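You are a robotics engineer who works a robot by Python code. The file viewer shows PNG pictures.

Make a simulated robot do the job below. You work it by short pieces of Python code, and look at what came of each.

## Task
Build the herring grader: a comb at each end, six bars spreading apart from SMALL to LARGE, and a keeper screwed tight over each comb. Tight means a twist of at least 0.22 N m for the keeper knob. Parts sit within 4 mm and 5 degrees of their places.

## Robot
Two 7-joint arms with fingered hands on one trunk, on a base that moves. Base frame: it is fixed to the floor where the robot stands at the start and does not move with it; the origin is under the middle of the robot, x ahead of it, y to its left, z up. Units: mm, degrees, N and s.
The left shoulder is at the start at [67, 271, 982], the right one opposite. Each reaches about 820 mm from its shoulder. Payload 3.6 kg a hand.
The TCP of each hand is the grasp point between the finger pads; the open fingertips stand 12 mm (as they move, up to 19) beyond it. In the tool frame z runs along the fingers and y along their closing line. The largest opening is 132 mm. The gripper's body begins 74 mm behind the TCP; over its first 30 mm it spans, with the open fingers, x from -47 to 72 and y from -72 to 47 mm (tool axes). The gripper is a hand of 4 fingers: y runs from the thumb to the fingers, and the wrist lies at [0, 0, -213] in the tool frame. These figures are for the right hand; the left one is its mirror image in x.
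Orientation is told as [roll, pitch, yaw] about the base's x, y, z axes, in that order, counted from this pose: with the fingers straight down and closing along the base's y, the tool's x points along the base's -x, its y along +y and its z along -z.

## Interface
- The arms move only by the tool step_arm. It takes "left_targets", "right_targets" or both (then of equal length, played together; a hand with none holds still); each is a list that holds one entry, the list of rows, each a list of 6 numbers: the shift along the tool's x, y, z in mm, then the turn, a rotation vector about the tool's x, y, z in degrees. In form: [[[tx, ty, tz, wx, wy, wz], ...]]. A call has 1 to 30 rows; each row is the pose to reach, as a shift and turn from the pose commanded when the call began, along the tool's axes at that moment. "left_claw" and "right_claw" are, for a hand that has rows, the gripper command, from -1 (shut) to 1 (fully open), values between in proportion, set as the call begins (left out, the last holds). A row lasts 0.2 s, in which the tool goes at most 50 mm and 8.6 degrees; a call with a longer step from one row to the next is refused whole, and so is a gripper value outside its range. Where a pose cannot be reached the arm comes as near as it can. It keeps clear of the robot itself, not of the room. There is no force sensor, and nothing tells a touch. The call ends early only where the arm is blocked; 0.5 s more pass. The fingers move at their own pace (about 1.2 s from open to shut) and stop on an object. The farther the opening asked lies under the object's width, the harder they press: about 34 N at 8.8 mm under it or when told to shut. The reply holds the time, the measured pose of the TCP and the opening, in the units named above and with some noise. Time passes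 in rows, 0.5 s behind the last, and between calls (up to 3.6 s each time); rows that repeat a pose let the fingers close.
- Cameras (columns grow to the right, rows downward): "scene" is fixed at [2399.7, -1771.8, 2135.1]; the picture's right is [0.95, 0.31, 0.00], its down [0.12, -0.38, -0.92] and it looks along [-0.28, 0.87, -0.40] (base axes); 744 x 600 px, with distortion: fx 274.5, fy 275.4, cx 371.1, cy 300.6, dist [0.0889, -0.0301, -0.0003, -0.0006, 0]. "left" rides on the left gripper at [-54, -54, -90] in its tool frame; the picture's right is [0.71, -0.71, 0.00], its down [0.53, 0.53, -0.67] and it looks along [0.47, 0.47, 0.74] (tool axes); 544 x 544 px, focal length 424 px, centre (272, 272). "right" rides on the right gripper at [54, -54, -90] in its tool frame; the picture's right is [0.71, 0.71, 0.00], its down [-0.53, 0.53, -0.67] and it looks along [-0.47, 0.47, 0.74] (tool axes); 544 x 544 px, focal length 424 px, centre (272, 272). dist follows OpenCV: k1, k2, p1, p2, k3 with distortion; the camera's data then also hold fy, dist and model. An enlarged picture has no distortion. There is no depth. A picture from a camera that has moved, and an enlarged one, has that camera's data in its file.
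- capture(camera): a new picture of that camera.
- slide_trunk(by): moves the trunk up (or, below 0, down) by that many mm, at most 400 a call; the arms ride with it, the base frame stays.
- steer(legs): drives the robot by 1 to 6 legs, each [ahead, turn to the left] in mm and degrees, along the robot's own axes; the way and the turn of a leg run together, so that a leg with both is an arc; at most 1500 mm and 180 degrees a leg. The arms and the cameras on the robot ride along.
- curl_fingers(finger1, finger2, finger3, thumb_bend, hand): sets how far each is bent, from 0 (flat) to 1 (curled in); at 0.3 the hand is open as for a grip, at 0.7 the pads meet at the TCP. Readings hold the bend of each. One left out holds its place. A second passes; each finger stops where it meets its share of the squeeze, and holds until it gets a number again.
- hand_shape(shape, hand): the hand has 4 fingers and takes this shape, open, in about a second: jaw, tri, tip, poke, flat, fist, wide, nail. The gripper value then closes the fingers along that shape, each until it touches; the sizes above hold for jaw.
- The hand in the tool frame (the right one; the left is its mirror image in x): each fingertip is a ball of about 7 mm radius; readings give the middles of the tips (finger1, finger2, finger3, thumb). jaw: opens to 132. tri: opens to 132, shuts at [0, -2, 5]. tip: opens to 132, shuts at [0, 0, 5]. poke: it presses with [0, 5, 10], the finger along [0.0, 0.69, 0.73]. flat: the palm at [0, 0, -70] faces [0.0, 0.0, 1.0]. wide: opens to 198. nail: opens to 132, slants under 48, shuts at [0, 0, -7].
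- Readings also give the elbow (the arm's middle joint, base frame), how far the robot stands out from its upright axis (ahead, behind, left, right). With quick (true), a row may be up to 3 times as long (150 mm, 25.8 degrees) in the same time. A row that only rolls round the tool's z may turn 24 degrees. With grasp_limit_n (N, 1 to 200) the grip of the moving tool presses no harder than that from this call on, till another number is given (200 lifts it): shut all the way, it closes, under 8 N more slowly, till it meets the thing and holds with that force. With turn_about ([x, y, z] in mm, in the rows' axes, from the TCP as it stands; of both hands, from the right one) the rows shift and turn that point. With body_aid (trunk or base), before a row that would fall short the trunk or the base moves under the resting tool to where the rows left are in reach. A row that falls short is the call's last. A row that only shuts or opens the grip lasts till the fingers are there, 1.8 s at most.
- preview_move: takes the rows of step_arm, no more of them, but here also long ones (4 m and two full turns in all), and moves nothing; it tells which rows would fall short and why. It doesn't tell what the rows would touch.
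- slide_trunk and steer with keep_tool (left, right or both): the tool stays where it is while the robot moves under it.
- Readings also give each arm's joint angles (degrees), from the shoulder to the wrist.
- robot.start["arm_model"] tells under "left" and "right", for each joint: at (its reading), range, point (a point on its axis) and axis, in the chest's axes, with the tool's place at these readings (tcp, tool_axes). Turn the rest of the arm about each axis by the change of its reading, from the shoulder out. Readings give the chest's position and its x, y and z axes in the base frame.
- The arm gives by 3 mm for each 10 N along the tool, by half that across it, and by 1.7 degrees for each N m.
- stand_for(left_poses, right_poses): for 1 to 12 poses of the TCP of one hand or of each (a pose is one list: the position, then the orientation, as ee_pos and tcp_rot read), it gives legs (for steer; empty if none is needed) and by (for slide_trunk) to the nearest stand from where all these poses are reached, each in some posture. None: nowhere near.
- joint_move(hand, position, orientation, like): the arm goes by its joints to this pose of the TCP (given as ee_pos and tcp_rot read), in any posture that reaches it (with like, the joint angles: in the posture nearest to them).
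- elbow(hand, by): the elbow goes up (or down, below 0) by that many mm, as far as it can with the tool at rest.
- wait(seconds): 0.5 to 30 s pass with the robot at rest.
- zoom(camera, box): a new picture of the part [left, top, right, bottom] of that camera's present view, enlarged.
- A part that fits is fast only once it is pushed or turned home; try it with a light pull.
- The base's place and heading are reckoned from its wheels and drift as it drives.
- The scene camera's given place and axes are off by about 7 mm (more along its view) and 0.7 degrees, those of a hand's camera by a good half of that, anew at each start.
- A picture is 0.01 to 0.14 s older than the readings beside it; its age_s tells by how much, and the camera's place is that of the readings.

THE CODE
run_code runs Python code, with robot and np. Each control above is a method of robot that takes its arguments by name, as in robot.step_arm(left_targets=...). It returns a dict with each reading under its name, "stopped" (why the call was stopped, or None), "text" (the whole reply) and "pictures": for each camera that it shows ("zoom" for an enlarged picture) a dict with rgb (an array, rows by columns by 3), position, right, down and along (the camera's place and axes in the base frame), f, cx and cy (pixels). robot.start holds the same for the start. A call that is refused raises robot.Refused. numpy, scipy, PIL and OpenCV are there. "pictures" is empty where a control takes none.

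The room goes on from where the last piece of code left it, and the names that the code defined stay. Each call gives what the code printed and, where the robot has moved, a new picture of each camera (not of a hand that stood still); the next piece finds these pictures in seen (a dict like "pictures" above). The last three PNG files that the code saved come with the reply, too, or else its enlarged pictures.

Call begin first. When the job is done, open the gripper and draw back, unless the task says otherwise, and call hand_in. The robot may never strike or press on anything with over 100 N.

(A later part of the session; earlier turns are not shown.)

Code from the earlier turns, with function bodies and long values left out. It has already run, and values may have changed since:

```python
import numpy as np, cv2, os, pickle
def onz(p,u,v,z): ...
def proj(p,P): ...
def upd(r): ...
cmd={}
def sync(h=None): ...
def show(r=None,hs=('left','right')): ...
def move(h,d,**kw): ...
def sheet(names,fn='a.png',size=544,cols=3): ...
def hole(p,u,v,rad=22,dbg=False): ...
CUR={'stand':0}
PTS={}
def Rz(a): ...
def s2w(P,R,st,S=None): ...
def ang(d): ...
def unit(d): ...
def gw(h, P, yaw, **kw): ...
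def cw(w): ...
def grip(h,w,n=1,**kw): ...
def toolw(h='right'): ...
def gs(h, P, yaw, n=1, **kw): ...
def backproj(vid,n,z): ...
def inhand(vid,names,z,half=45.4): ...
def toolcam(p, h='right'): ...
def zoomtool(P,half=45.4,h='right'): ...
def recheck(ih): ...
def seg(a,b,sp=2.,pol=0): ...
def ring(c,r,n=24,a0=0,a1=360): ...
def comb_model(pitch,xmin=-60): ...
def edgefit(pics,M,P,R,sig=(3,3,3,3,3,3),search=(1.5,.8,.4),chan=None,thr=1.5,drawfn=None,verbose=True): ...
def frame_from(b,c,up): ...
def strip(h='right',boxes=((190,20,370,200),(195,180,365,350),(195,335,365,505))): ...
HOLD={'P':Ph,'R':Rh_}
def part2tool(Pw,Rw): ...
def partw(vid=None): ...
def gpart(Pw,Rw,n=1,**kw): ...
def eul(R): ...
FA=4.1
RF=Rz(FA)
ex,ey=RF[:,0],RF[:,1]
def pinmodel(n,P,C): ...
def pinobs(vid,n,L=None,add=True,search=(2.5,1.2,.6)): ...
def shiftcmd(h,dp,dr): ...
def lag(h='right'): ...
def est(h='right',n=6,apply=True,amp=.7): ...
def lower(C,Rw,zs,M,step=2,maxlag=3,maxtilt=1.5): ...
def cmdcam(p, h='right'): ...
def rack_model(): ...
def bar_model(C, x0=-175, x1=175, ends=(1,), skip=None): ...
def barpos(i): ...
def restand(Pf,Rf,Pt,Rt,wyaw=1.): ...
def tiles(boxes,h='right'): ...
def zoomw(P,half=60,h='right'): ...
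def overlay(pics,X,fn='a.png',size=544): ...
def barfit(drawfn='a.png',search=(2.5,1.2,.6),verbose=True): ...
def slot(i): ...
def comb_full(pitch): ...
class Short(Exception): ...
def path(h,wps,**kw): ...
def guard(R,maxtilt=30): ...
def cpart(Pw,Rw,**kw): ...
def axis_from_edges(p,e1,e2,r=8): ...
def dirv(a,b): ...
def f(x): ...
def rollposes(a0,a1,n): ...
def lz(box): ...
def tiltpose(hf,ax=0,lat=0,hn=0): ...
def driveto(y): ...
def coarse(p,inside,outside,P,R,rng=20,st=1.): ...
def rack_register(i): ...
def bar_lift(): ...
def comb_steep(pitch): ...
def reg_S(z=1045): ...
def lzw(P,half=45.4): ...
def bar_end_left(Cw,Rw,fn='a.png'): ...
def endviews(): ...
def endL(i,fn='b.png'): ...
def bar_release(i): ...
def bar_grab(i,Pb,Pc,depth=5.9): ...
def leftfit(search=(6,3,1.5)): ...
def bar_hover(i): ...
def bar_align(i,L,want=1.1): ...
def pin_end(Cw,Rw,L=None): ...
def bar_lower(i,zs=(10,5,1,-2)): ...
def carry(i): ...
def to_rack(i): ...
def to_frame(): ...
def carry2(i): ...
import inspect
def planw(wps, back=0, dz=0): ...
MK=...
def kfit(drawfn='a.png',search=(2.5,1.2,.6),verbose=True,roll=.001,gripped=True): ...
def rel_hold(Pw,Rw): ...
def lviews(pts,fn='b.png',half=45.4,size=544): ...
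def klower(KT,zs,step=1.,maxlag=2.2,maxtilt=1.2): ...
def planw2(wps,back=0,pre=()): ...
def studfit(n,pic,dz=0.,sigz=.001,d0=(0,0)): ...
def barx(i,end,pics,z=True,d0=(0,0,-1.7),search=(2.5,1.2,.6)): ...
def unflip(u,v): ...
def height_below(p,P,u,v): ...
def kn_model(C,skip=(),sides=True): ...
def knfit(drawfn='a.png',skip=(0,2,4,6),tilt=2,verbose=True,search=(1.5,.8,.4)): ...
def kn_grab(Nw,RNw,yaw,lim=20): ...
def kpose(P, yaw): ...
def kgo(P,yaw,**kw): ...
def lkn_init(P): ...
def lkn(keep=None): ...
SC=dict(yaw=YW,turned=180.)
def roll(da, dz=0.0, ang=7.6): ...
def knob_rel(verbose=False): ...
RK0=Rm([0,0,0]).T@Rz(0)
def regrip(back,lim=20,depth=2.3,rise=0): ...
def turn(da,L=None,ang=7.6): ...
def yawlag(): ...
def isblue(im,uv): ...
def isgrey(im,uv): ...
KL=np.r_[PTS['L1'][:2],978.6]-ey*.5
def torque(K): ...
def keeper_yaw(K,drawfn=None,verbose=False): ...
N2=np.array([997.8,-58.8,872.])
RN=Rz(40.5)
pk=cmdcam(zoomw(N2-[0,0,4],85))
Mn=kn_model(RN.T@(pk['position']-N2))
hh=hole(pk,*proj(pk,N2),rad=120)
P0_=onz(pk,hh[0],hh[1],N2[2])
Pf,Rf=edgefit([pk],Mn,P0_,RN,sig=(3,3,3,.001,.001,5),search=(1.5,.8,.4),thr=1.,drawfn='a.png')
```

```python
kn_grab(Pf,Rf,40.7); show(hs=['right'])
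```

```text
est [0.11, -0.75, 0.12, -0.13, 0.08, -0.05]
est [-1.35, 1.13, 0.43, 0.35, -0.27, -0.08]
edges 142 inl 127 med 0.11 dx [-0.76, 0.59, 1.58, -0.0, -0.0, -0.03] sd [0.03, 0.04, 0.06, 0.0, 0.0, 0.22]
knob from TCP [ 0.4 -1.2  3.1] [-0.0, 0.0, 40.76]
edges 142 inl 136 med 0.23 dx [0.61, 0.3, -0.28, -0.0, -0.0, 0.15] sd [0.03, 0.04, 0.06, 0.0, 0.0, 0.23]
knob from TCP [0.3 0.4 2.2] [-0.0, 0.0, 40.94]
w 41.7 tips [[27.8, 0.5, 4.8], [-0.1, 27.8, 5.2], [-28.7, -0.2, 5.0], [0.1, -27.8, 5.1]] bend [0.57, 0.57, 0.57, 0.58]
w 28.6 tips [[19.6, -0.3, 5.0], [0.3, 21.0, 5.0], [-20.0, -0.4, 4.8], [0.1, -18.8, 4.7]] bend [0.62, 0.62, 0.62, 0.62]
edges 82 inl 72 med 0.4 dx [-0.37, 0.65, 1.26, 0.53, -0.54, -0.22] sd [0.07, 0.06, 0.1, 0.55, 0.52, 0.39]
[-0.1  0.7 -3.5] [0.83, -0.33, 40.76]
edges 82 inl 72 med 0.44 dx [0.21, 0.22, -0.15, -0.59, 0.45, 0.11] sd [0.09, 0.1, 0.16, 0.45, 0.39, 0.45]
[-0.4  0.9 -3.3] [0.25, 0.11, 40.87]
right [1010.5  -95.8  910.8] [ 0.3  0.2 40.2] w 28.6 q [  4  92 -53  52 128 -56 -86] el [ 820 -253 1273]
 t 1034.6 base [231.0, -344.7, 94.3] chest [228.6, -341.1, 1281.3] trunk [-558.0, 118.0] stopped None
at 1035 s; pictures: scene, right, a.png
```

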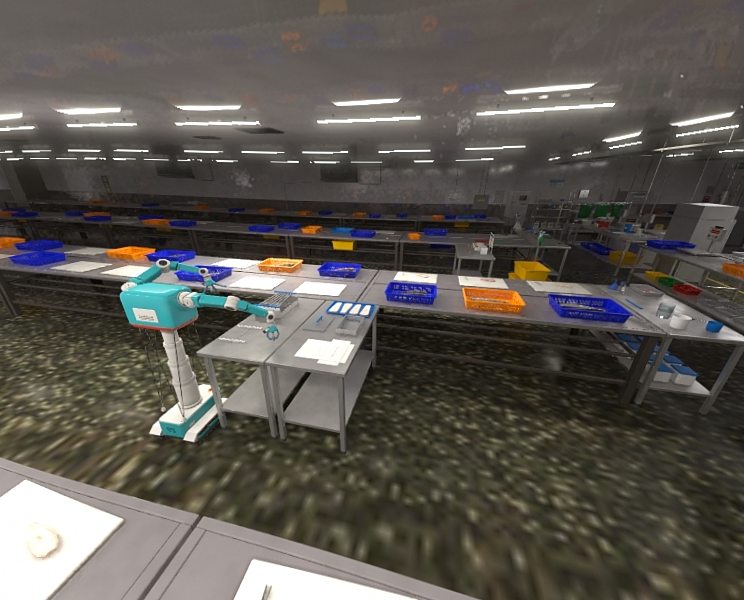

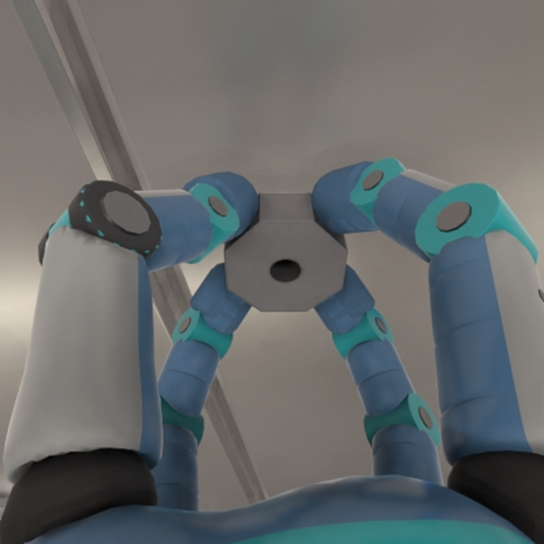

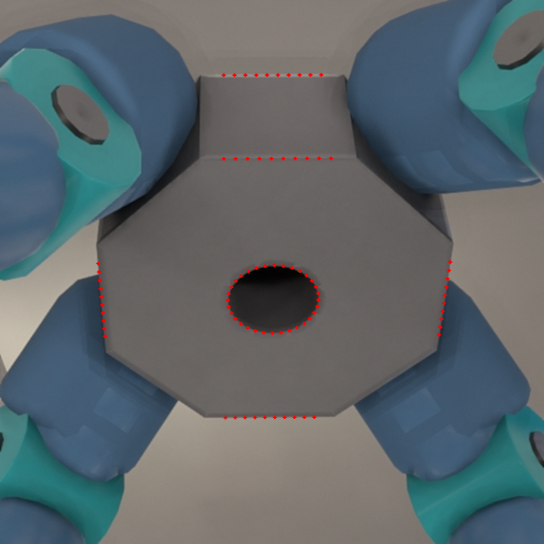

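```python
move('right',[-40,10,110],step=20); gw('right',[720,110,1085],45,step=30); driveto(200); upd(robot.wait(seconds=2)); sync()
STD=PTS['S1'].copy(); HOLD['P'],HOLD['R']=knfit(None); print(HOLD['P'].round(2))
kgo([*STD[:2],1065],49.1,step=25); kgo([*STD[:2],1038],49.1,step=8); est(n=4,amp=.5)
pr_=cmdcam(zoomw(STD+[0,0,6],100)); zl=lviews([STD+[0,0,14]],size=816)
overlay([pr_],np.vstack([pinmodel('S1',STD,pr_['position'])[:,:3]+STD-[0,0,1.7],MK[:,:3]@RF.T+np.r_[STD[:2],978.6]]),size=816); show()
```

```text
stand 36 [186.7, 187.5, 94.2] None
(array([172.1, 215.1]), np.float64(94.75), np.float64(269.2))
edges 82 inl 74 med 0.49 dx [-0.02, -0.18, -0.08, 0.31, 0.17, -0.06] sd [0.08, 0.08, 0.13, 0.48, 0.44, 0.44]
[-0.3  0.8 -3.2]
est [-0.57, 0.38, 0.42, -0.15, -0.02, 0.08]
left [ 228.9  658.4 1150. ] [  16.7   15.8 -138.6] w 195.3 q [ 114   23 -104   73  -39   54   89] el [ -73  502 1423]
right [ 620.3  711.7 1036.4] [-0.1  0.1 48.6] w 28.6 q [ 48  66 -39  81  78 -95 -25] el [ 709  436 1231]
 t 1049.9 base [186.7, 187.3, 94.3] chest [189.9, 188.4, 1280.9] trunk [-558.0, 118.0] stopped None
at 1050 s; pictures: scene, right, left, b.png, a.png
```

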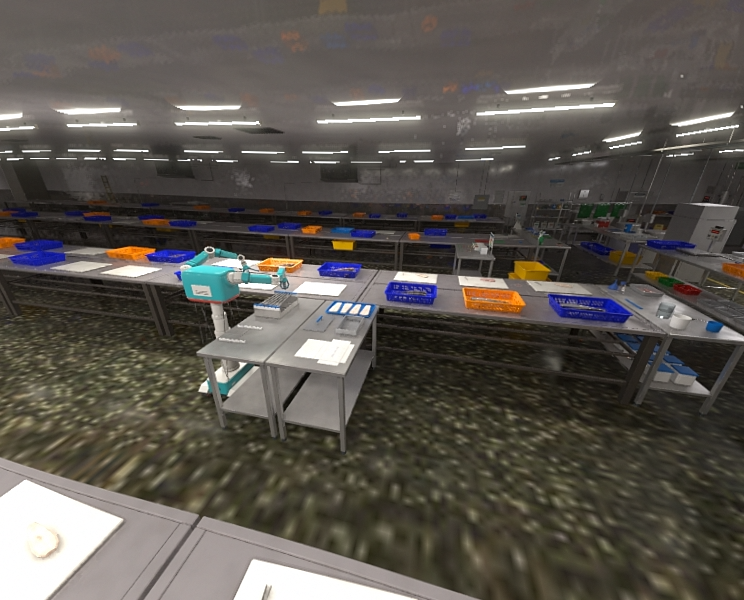

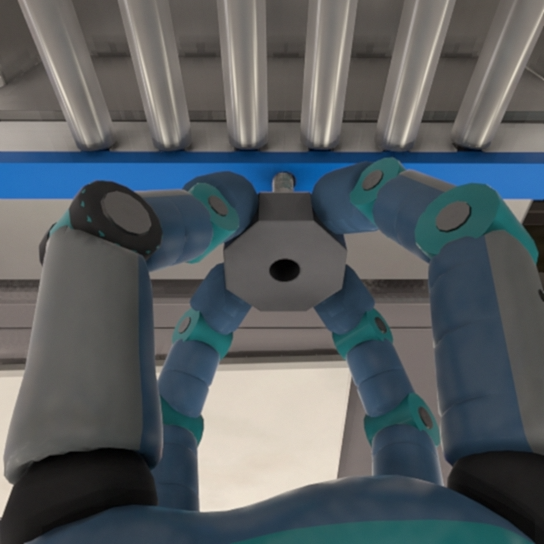

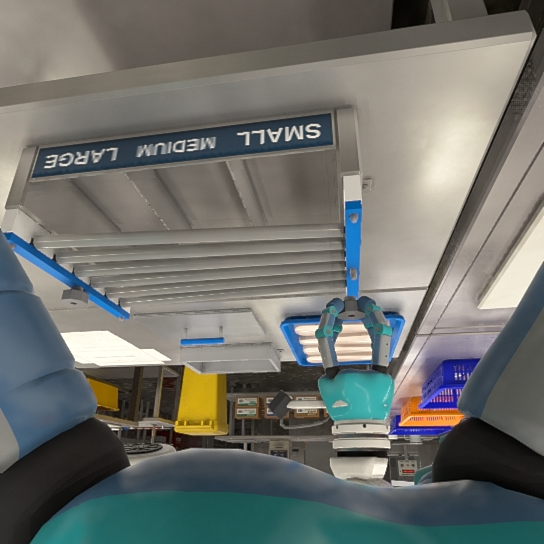

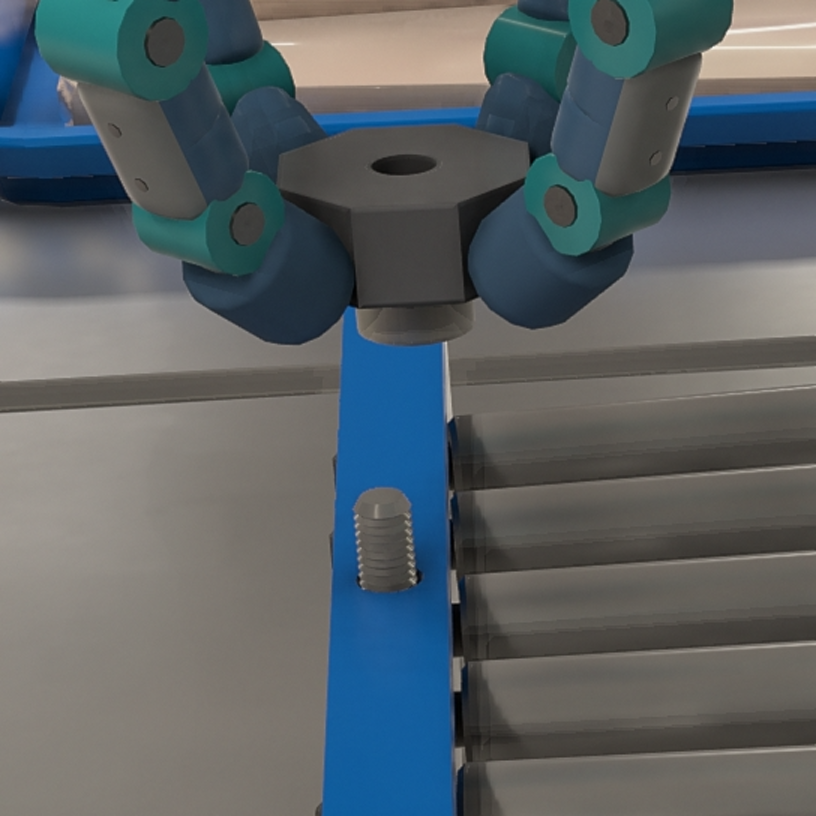

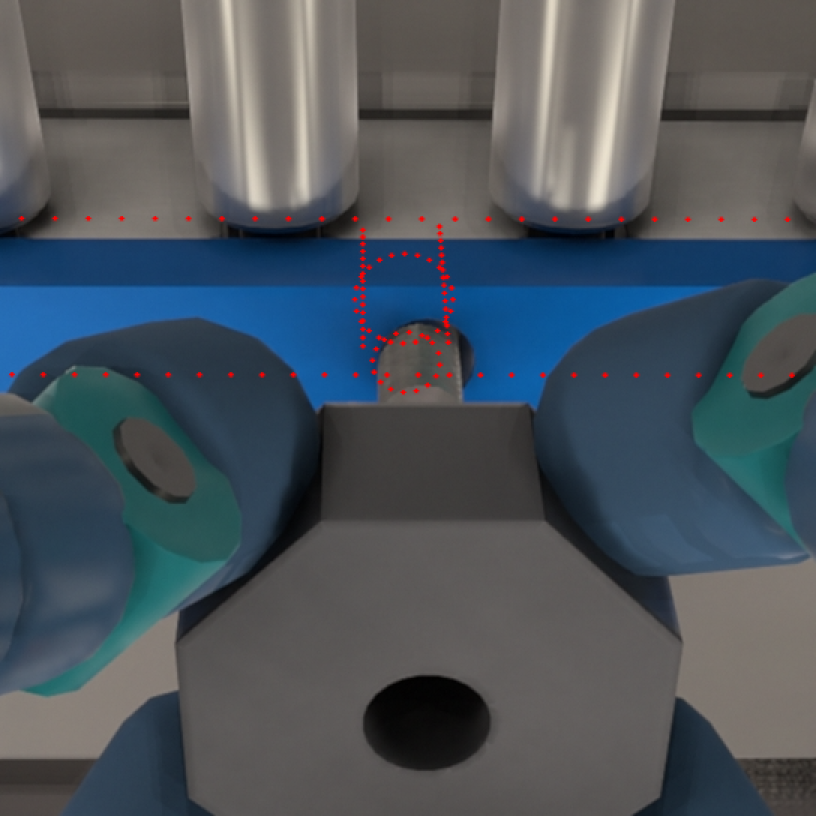

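```python
Ps=onz(pr_,418.5*544/816,364*544/816,978.6); print(RF.T@(Ps-STD))
restand(np.r_[Ps[:2],STD[2]],RF,STD,RF)
kgo([*STD[:2],1030],49.1,step=4); kgo([*STD[:2],1022],49.1,step=2); est(n=4,amp=.4); kgo([*STD[:2],1021],49.1)
HOLD['P'],HOLD['R']=knfit(None); Pq,Rq=s2w(*cmd['right'],CUR['stand']); Pk=Pq+Rq@HOLD['P']; print('knob',RF.T@(Pk-STD))
pr_=cmdcam(zoomw(STD+[0,0,6],90)); zl=lviews([STD+[0,0,10]],size=816)
overlay([pr_],np.vstack([pinmodel('S1',STD,pr_['position'])[:,:3]+STD-[0,0,1.7],np.array(ring(Pk,4.4))[:,:3],MK[np.abs(MK[:,1])>7,:3]@RF.T+np.r_[STD[:2],978.6]]),size=816)
```

```text
[ -1.5   6.8 -13.5]
restand [1.99, -6.68, 0.0] 0.0
est [1.16, -0.24, -0.36, -0.14, -0.02, 0.09]
edges 81 inl 77 med 0.27 dx [0.03, -0.23, 0.25, -0.18, 0.1, -0.0] sd [0.07, 0.06, 0.11, 0.46, 0.43, 0.39]
knob [ 0.2 -0.1 29.2]
at 1056 s; pictures: scene, right, b.png, a.png
```

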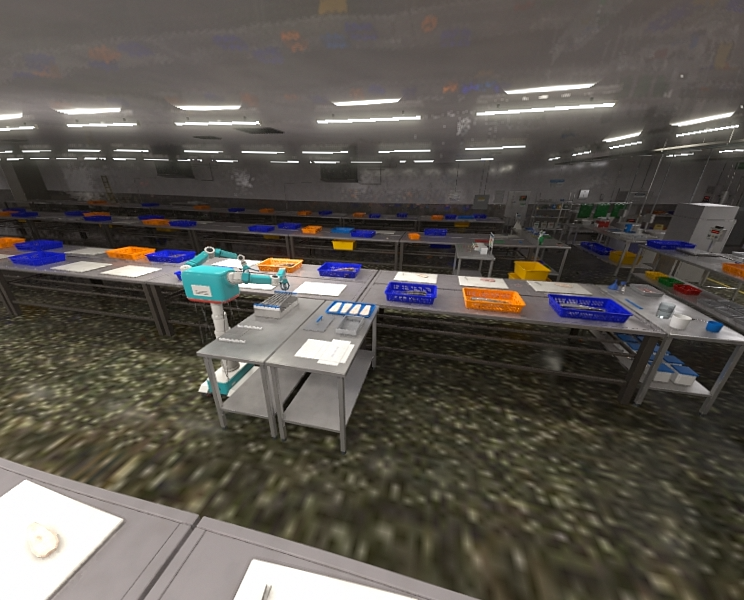

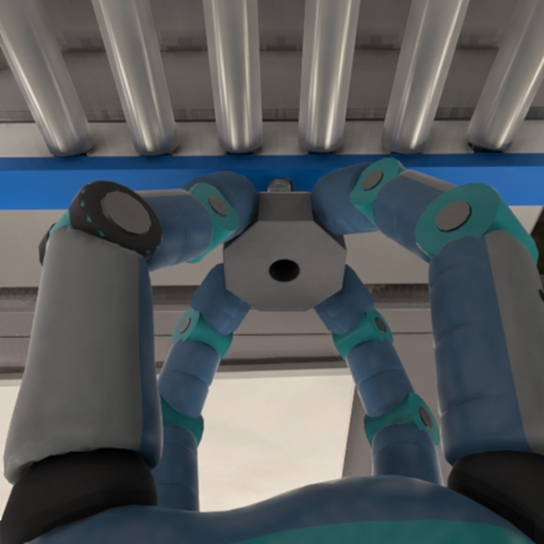

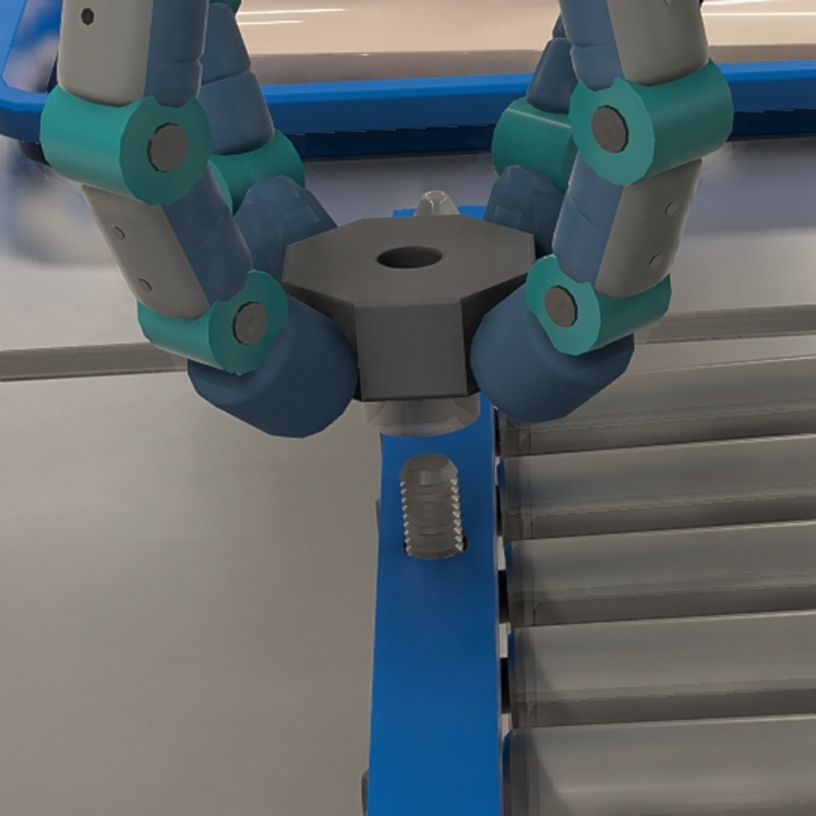

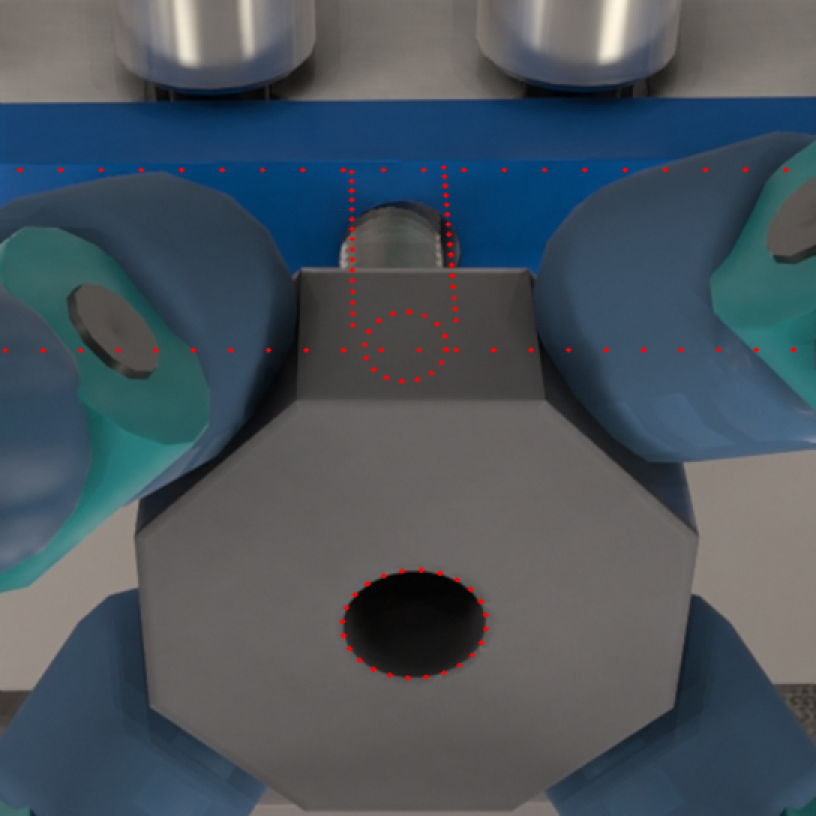

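```python
src=inspect.getsource(lkn).replace('g[440:530,20:400]','g[440:530,200:520]').replace('g[415:544,0:420]','g[415:544,180:540]'); exec(src)
STD=PTS['S1']+ex*.6-ey*.45
lkn_init(PTS['S1']+[0,0,10]); L=[]; print(lkn(L)); z0=1021.2
for z in (1019,1016,1014,1012.5,1011,1009.5,1008,1006.5,1005):
    kgo([*STD[:2],z],49.1,step=1); m=lkn(L); Pn,Rn=knfit(None,verbose=False)
    print(z,round(z-z0,1),m,lag().round(1).tolist(),(Pn-HOLD['P']).round(1).tolist())
    if m[1]*1.09-(z-z0)>1.5: break
sheet(L[-3:],'b.png')
```

```text
[0.0, -0.0, 0.93]
1019 -2.2 [0.71, -2.29, 0.94] [-0.5, 0.6, -0.0, 0.2, 0.2, -0.5] [-0.1, 0.1, -0.0]
1016 -5.2 [-0.18, -4.98, 0.94] [-1.3, 1.0, 0.2, 0.2, 0.2, -0.5] [-0.0, 0.0, 0.1]
1014 -7.2 [0.71, -6.97, 0.94] [-0.3, 0.6, -0.0, 0.2, 0.2, -0.5] [-0.0, 0.0, 0.1]
1012.5 -8.7 [0.76, -8.09, 0.95] [-1.6, 0.2, -0.1, 0.3, 0.2, -0.5] [0.1, 0.0, -0.0]
1011 -10.2 [0.78, -9.15, 0.94] [-0.5, 1.4, 1.2, 0.2, 0.2, -0.5] [0.1, 0.0, -0.0]
1009.5 -11.7 [0.7, -10.8, 0.95] [-1.3, 0.5, 1.6, 0.3, 0.2, -0.5] [0.1, -0.0, -0.1]
1008 -13.2 [0.02, -13.22, 0.95] [-0.2, 0.6, 0.5, 0.1, 0.1, -0.5] [-0.0, 0.1, 0.0]
1006.5 -14.7 [0.0, -13.25, 0.96] [-0.2, 0.6, 1.9, 0.2, 0.2, -0.5] [-0.0, 0.1, -0.1]
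1005 -16.2 [0.0, -13.24, 0.95] [-0.2, 0.6, 3.2, 0.3, 0.2, -0.5] [-0.0, 0.1, -0.3]
at 1064 s; pictures: scene, right, b.png
```

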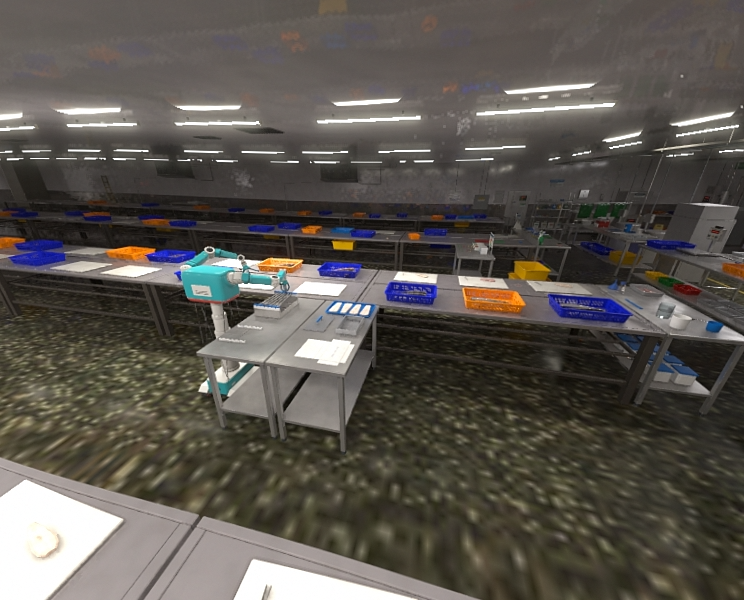

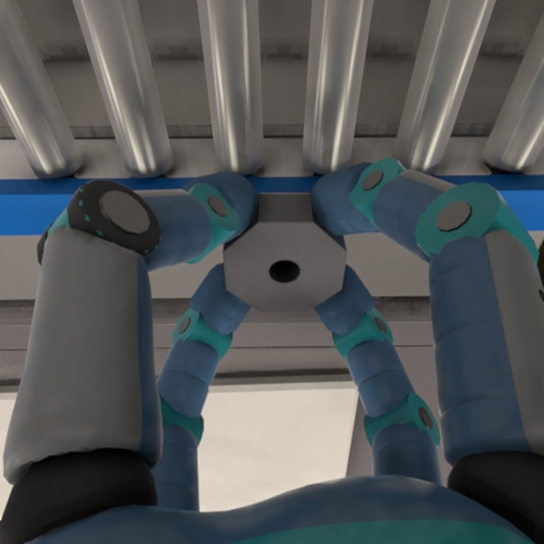

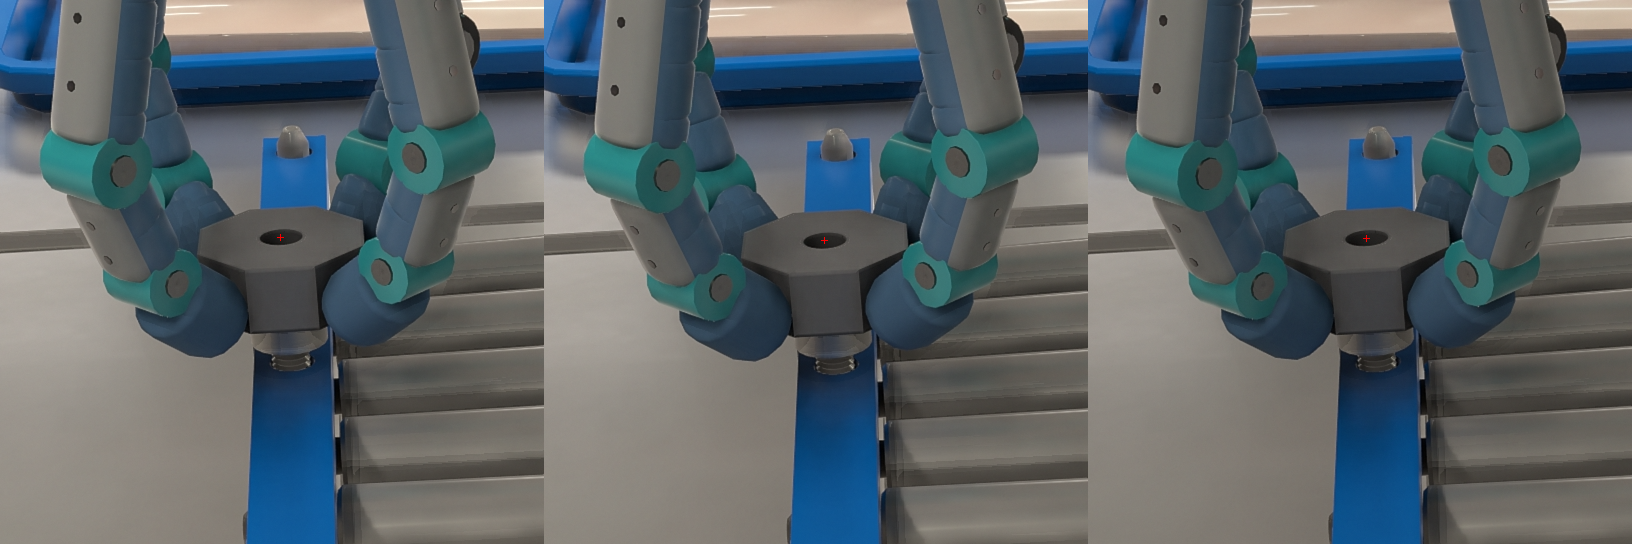

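```python
kgo([*STD[:2],1006.3],49.1,step=1); SC.update(yaw=49.1,turned=0.); L=[]
m0=lkn()[1]
for k in range(2): a=turn(90,L)
adv=m0-lkn()[1]; print('advance',adv)
if adv>.35 and abs(a)<2:
    regrip(270,rise=3); L=[]
    for k in range(3):
        if abs(turn(90,L))>2.2: break
sheet(L[-3:],'b.png')
```

```text
-41 total 90.0 left [-0.05, -13.55, 0.95] lag [-0.62, 1.48, 0.88, 0.42, 0.03, -0.25] knob [-0.1, 0.6, -3.5] slip 0.32 w 29.2 [44, 61, -34, 78, 71, -95, 63]
-131 total 180.0 left [0.02, -13.78, 0.96] lag [-0.92, 2.38, 0.69, 0.22, -0.06, -0.35] knob [0.0, 0.5, -3.6] slip 0.26 w 29.1 [40, 56, -24, 78, 63, -101, 150]
advance 0.5399999999999991
w 33.7 tips [[24.3, -0.1, 5.5], [0.3, 24.3, 4.9], [-24.1, 0.7, 5.2], [-0.1, -23.5, 4.8]] bend [0.6, 0.6, 0.6, 0.6]
w 54.1 tips [[34.4, 0.1, 4.6], [0.0, 32.6, 4.4], [-33.1, 0.4, 4.4], [-0.6, -34.6, 5.3]] bend [0.54, 0.54, 0.54, 0.54]
  knob from TCP [0.4, 1.2, 1.3] angle 0.1
  knob from TCP [-0.7, -0.3, 2.1] angle 0.2
w 39.9 tips [[25.8, -0.3, 4.7], [0.1, 27.8, 5.0], [-26.4, -0.2, 5.5], [0.4, -27.1, 5.1]] bend [0.58, 0.58, 0.58, 0.58]
w 29.7 tips [[20.2, 0.4, 4.6], [0.2, 20.9, 5.3], [-19.1, 0.1, 4.5], [-0.1, -19.6, 4.0]] bend [0.62, 0.62, 0.62, 0.61]
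49 total 270.0 left [0.0, -14.03, 0.96] lag [-0.65, 0.53, -0.46, 0.14, 0.01, -0.21] knob [-0.3, 0.4, -3.0] slip 0.63 w 29.7 [46, 63, -40, 78, 75, -92, -26]
-41 total 360.0 left [-0.03, -14.38, 0.95] lag [-1.55, 1.23, 0.86, 0.01, -0.14, -0.21] knob [-0.4, 0.4, -2.7] slip 0.63 w 29.7 [44, 60, -33, 78, 70, -96, 62]
-131 total 450.0 left [0.01, -14.67, 0.95] lag [-1.65, 0.43, -0.33, 0.12, 0.29, -0.21] knob [-0.5, 0.4, -2.8] slip 0.69 w 29.7 [41, 56, -24, 77, 64, -101, 150]
at 1089 s; pictures: scene, right, a.png, b.png
```

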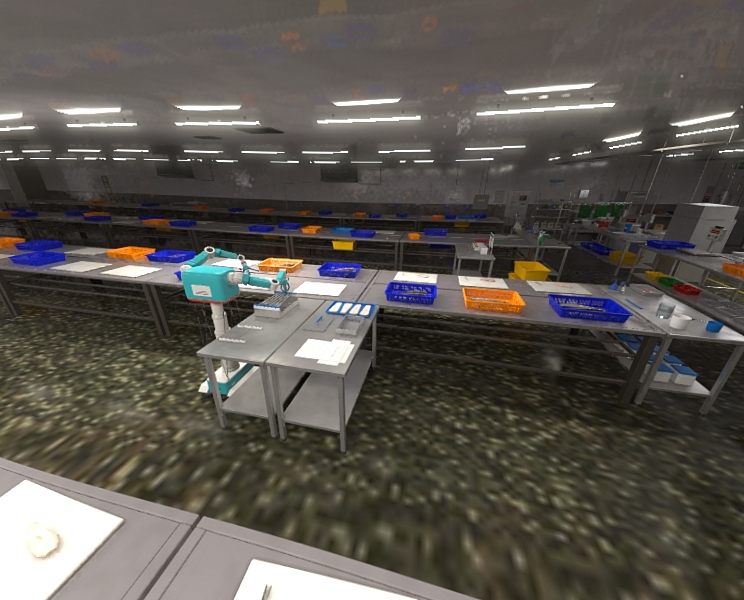

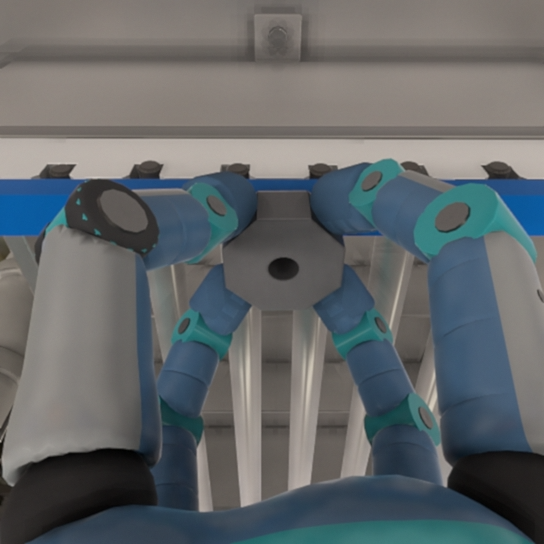

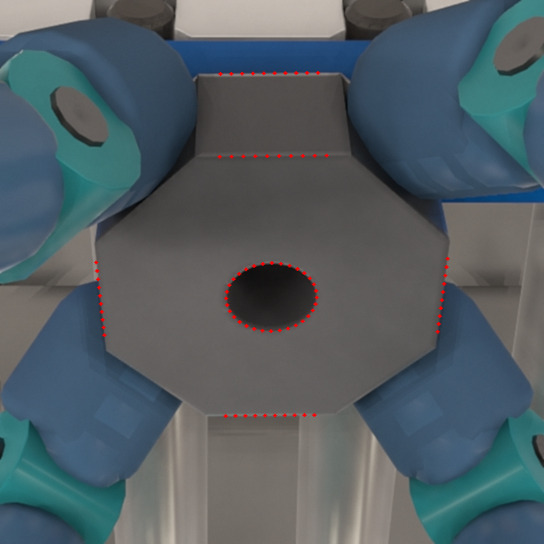

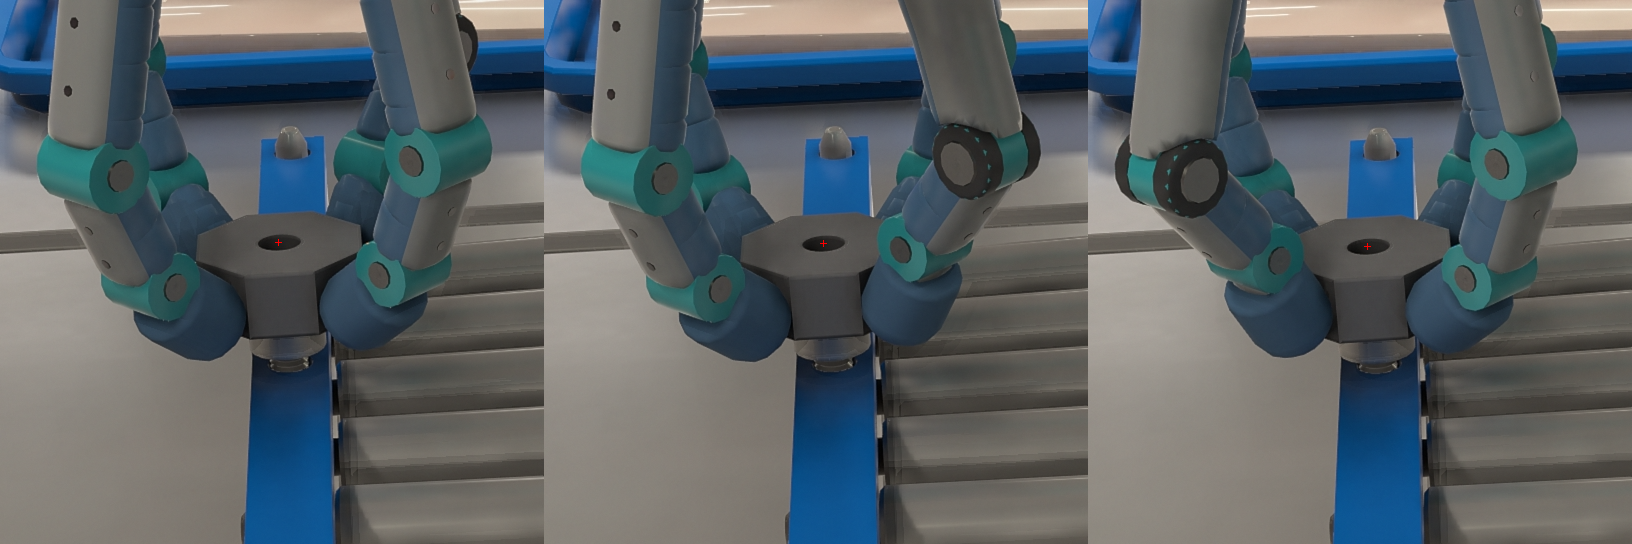

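```python
stop=False
for s_ in range(3):
    regrip(270); L=[]
    for k in range(3):
        if abs(turn(90,L))>1.7: stop=True; break
    if stop: break
sheet(L[-3:],'b.png')
```

```text
w 35.9 tips [[23.0, -0.4, 5.4], [-0.1, 23.5, 4.8], [-22.9, -0.7, 3.5], [0.1, -23.7, 3.3]] bend [0.6, 0.6, 0.6, 0.59]
w 54.7 tips [[34.0, -0.1, 5.2], [0.3, 33.5, 4.4], [-33.7, 0.9, 4.9], [-0.1, -33.8, 4.7]] bend [0.53, 0.53, 0.54, 0.53]
  knob from TCP [0.4, -0.0, 1.4] angle 0.8
w 39.1 tips [[25.8, 0.3, 4.7], [0.1, 26.3, 4.9], [-25.0, -0.2, 4.9], [-0.4, -26.8, 4.8]] bend [0.59, 0.59, 0.59, 0.58]
w 29.3 tips [[21.4, -0.3, 5.2], [-0.9, 19.7, 4.6], [-20.5, 0.5, 3.9], [-0.4, -19.0, 4.6]] bend [0.62, 0.62, 0.62, 0.61]
49 total 540.0 left [0.02, -14.89, 0.96] lag [-0.85, 0.53, -0.02, 0.56, 0.03, -0.41] knob [0.1, 0.1, -2.5] slip 1.17 w 29.7 [46, 64, -40, 78, 75, -92, -26]
-41 total 630.0 left [-0.02, -15.21, 0.96] lag [-0.95, 1.23, -0.11, 0.27, 0.16, -0.11] knob [0.1, -0.1, -2.3] slip 1.17 w 29.6 [44, 61, -34, 78, 71, -95, 62]
-131 total 720.0 left [0.02, -15.45, 0.95] lag [-1.45, 1.13, -0.29, 0.06, 0.22, -0.11] knob [0.2, 0.1, -2.6] slip 1.15 w 29.6 [41, 56, -25, 77, 64, -100, 150]
w 33.8 tips [[23.9, -0.1, 4.6], [-0.1, 22.7, 4.2], [-23.8, -0.1, 4.6], [0.0, -23.1, 4.8]] bend [0.6, 0.6, 0.6, 0.6]
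w 53.6 tips [[33.6, -0.3, 5.1], [-0.2, 33.1, 5.8], [-32.7, 0.3, 4.9], [-0.1, -34.2, 4.5]] bend [0.54, 0.54, 0.54, 0.54]
  knob from TCP [-0.5, 0.2, 2.2] angle 1.2
w 39.1 tips [[24.5, 0.1, 3.6], [0.0, 24.3, 3.7], [-23.8, 0.7, 4.0], [-0.1, -23.2, 5.1]] bend [0.6, 0.6, 0.6, 0.58]
w 28.5 tips [[19.3, -0.4, 5.2], [-0.2, 20.4, 6.1], [-20.5, -0.1, 5.5], [-0.1, -20.6, 5.0]] bend [0.62, 0.62, 0.62, 0.61]
49 total 810.0 left [-0.03, -15.72, 0.95] lag [-1.35, -0.27, 0.12, -0.06, -0.22, -0.11] knob [-0.3, 0.1, -3.2] slip 1.56 w 28.5 [47, 63, -40, 78, 75, -92, -26]
-41 total 900.0 left [-0.02, -16.02, 0.95] lag [-0.85, 0.23, -0.07, 0.06, 0.22, -0.41] knob [-0.3, 0.3, -2.8] slip 1.33 w 28.4 [44, 60, -33, 78, 71, -96, 62]
-131 total 990.0 left [-0.0, -16.29, 0.95] lag [-0.65, 0.73, 0.14, 0.07, 0.07, -0.51] knob [-0.3, 0.4, -2.8] slip 1.56 w 28.2 [41, 56, -26, 77, 65, -100, 151]
w 37.1 tips [[23.0, 0.6, 5.3], [0.3, 24.1, 5.4], [-23.5, -0.4, 4.6], [0.2, -23.5, 5.6]] bend [0.6, 0.6, 0.6, 0.59]
w 55.0 tips [[32.8, -0.5, 4.9], [0.0, 34.0, 5.2], [-32.6, -0.1, 5.0], [0.6, -32.7, 4.9]] bend [0.54, 0.54, 0.54, 0.53]
  knob from TCP [-0.4, -0.0, 3.1] angle 1.0
w 38.6 tips [[23.9, 0.2, 5.3], [-0.5, 23.6, 4.6], [-25.0, -0.2, 5.4], [-0.2, -24.9, 4.8]] bend [0.6, 0.59, 0.59, 0.58]
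w 29.2 tips [[20.3, -0.5, 5.6], [-0.1, 19.9, 4.2], [-20.3, 0.0, 5.0], [0.4, -20.6, 5.2]] bend [0.62, 0.62, 0.62, 0.61]
49 total 1080.0 left [-0.02, -16.58, 0.95] lag [-0.65, 0.33, -0.54, -0.01, 0.14, -0.31] knob [0.1, 0.2, -3.5] slip 1.43 w 29.1 [47, 64, -42, 78, 76, -91, -26]
-41 total 1170.0 left [-0.04, -16.86, 0.96] lag [-0.35, -0.57, -1.63, 0.33, 0.37, -0.21] knob [0.1, 0.1, -3.3] slip 1.41 w 29.3 [44, 61, -34, 78, 71, -95, 62]
-131 total 1260.0 left [0.01, -17.11, 0.95] lag [-0.55, -0.27, -1.52, 0.21, 0.08, -0.31] knob [-0.0, 0.2, -3.4] slip 1.46 w 29.2 [41, 56, -26, 77, 65, -100, 151]
at 1140 s; pictures: scene, right, a.png, b.png
```

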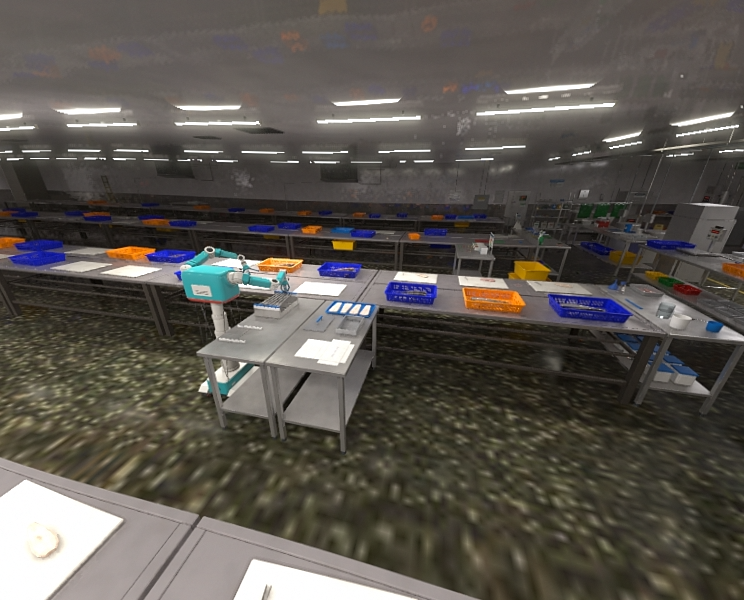

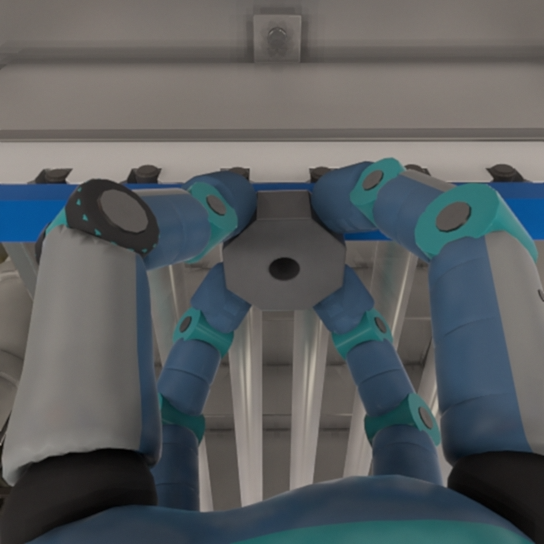

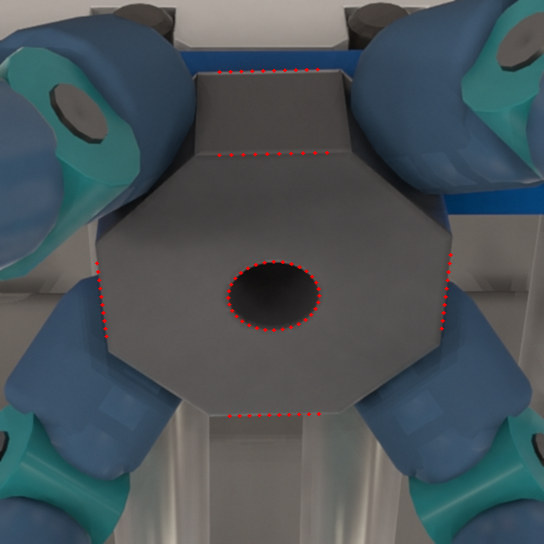

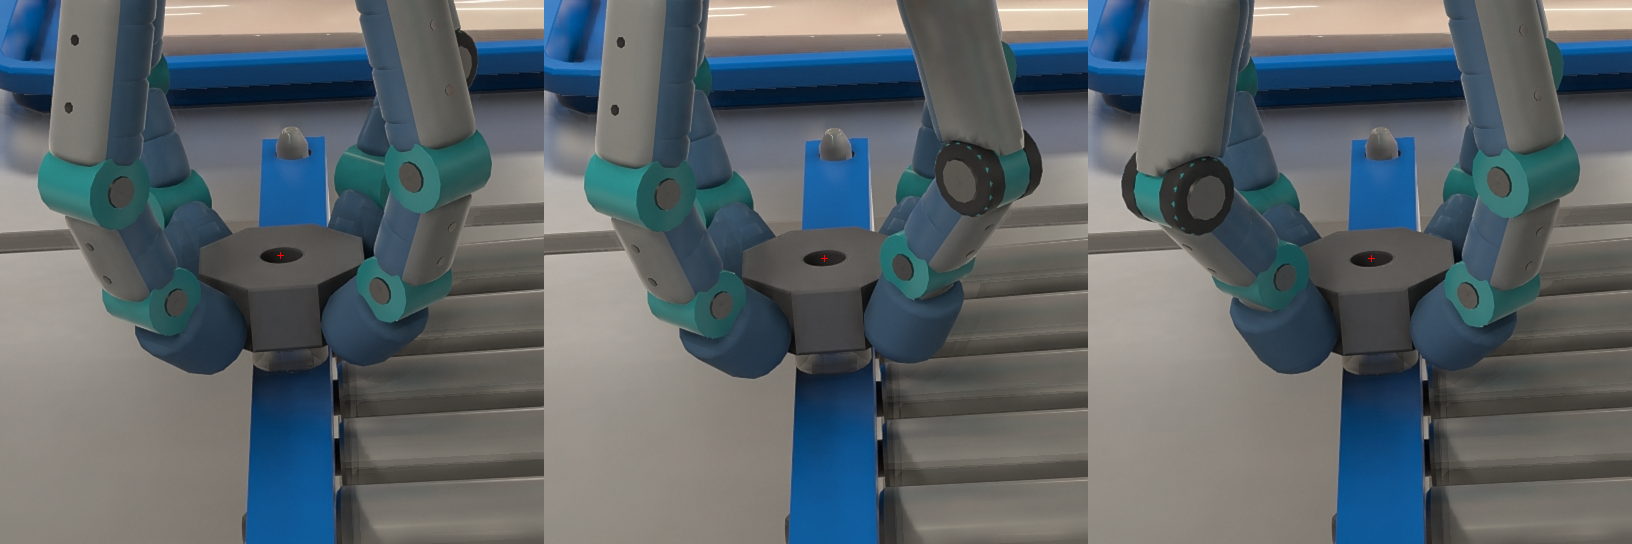

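```python
KS=np.r_[PTS['S1'][:2],978.6]
stop=False
for s_ in range(3):
    regrip(271.2 if s_==0 else 180.6,lim=25); L=[]; a0=eul(RK0.T@HOLD['R'])[2]; print('a0',a0)
    for k in range(6):
        if turn(30,L)-a0>1.15: stop=True; break
    if stop: break
    if torque(KS)>.08: break
sheet(L[-3:],'c.png')
```

```text
w 36.9 tips [[23.9, 0.2, 4.4], [-0.2, 23.7, 5.4], [-23.9, -0.3, 4.5], [0.1, -23.1, 3.9]] bend [0.6, 0.6, 0.6, 0.59]
w 53.5 tips [[32.8, 0.4, 5.1], [0.1, 32.6, 5.6], [-34.4, 0.0, 5.4], [0.2, -32.5, 4.3]] bend [0.54, 0.54, 0.54, 0.54]
  knob from TCP [-0.5, 0.2, 2.9] angle 0.1
w 39.1 tips [[25.3, 0.1, 5.4], [0.2, 24.6, 4.8], [-25.8, 1.0, 4.8], [-0.6, -25.9, 4.6]] bend [0.59, 0.59, 0.58, 0.58]
w 30.1 tips [[20.4, -0.1, 4.5], [0.4, 19.4, 4.1], [-20.1, 0.3, 5.2], [0.5, -20.1, 3.8]] bend [0.62, 0.62, 0.62, 0.61]
a0 0.1
110 total 1290.0 left [-0.2, -17.27, 0.86] lag [-1.35, -0.07, -0.91, -0.03, 0.09, -0.21] knob [-0.2, -0.0, -3.5] slip -0.32 w 29.8 [48, 65, -45, 78, 78, -89, -87]
80 total 1320.0 left [-0.13, -17.35, 0.81] lag [-1.35, 0.03, -0.91, 0.04, 0.2, -0.51] knob [-0.1, -0.1, -3.3] slip 0.31 w 29.8 [48, 65, -44, 78, 78, -90, -57]
50 total 1350.0 left [-0.02, -17.4, 0.95] lag [-1.35, 0.03, -0.91, 0.35, 0.1, -0.51] knob [-0.1, -0.1, -3.5] slip 0.3 w 29.8 [47, 64, -42, 78, 76, -91, -27]
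20 total 1380.0 left [-0.19, -17.56, 0.84] lag [-1.35, 0.13, -0.9, 0.15, 0.16, -0.31] knob [-0.0, -0.2, -3.5] slip 0.35 w 29.8 [46, 63, -39, 78, 75, -92, 2]
-10 total 1410.0 left [-0.16, -17.65, 0.79] lag [-1.25, 0.13, -0.8, 0.33, 0.14, -0.11] knob [-0.0, -0.2, -3.3] slip 0.29 w 29.8 [45, 62, -38, 78, 74, -92, 32]
-40 total 1440.0 left [0.0, -17.65, 0.96] lag [-1.15, 0.23, -0.79, -0.01, 0.14, -0.41] knob [-0.1, -0.3, -3.3] slip 0.32 w 29.8 [44, 61, -35, 77, 72, -94, 61]
w 39.2 tips [[26.1, 0.7, 5.5], [0.3, 25.1, 5.1], [-25.4, 0.0, 5.4], [-0.1, -27.0, 5.6]] bend [0.58, 0.58, 0.58, 0.58]
held [-0.24, -0.24] open [-0.25, -0.25] twist 0.01 N m knob angle in hand 0.33 0.45
w 36.4 tips [[23.0, -0.5, 3.8], [0.1, 21.8, 4.0], [-22.2, 0.8, 3.4], [0.3, -22.4, 3.6]] bend [0.61, 0.61, 0.61, 0.59]
w 53.0 tips [[33.7, 0.2, 6.6], [0.1, 33.5, 5.8], [-33.6, -0.7, 6.4], [0.4, -34.8, 5.9]] bend [0.53, 0.53, 0.53, 0.54]
  knob from TCP [-0.3, -0.5, 1.1] angle -0.9
  knob from TCP [0.3, -0.2, 2.1] angle -0.1
w 38.7 tips [[25.0, -0.5, 5.7], [-0.3, 24.5, 4.3], [-25.4, 0.4, 5.4], [-0.1, -25.0, 5.1]] bend [0.59, 0.59, 0.59, 0.58]
w 30.6 tips [[20.7, 0.0, 5.0], [0.3, 20.0, 4.9], [-20.6, 0.0, 5.8], [-0.6, -20.3, 4.1]] bend [0.62, 0.62, 0.62, 0.61]
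a0 0.34
110 total 1470.0 left [-0.37, -17.81, 0.8] lag [-0.97, 1.32, -0.12, 0.06, 0.13, -0.22] knob [0.5, -0.2, -2.9] slip 0.91 w 30.6 [49, 65, -45, 78, 78, -89, -87]
80 total 1500.0 left [0.02, -17.8, 0.81] lag [-0.67, 1.22, -0.32, 0.2, -0.04, -0.12] knob [0.3, -0.1, -3.2] slip 1.14 w 31.1 [49, 65, -45, 78, 78, -89, -57]
50 total 1530.0 left [-0.04, -17.81, 0.96] lag [-0.27, 0.92, 0.59, 0.42, 0.03, -0.12] knob [0.2, -0.1, -3.3] slip 1.81 w 31.1 [48, 64, -43, 78, 76, -90, -27]
at 1168 s; pictures: scene, right, b.png, a.png, c.png
```

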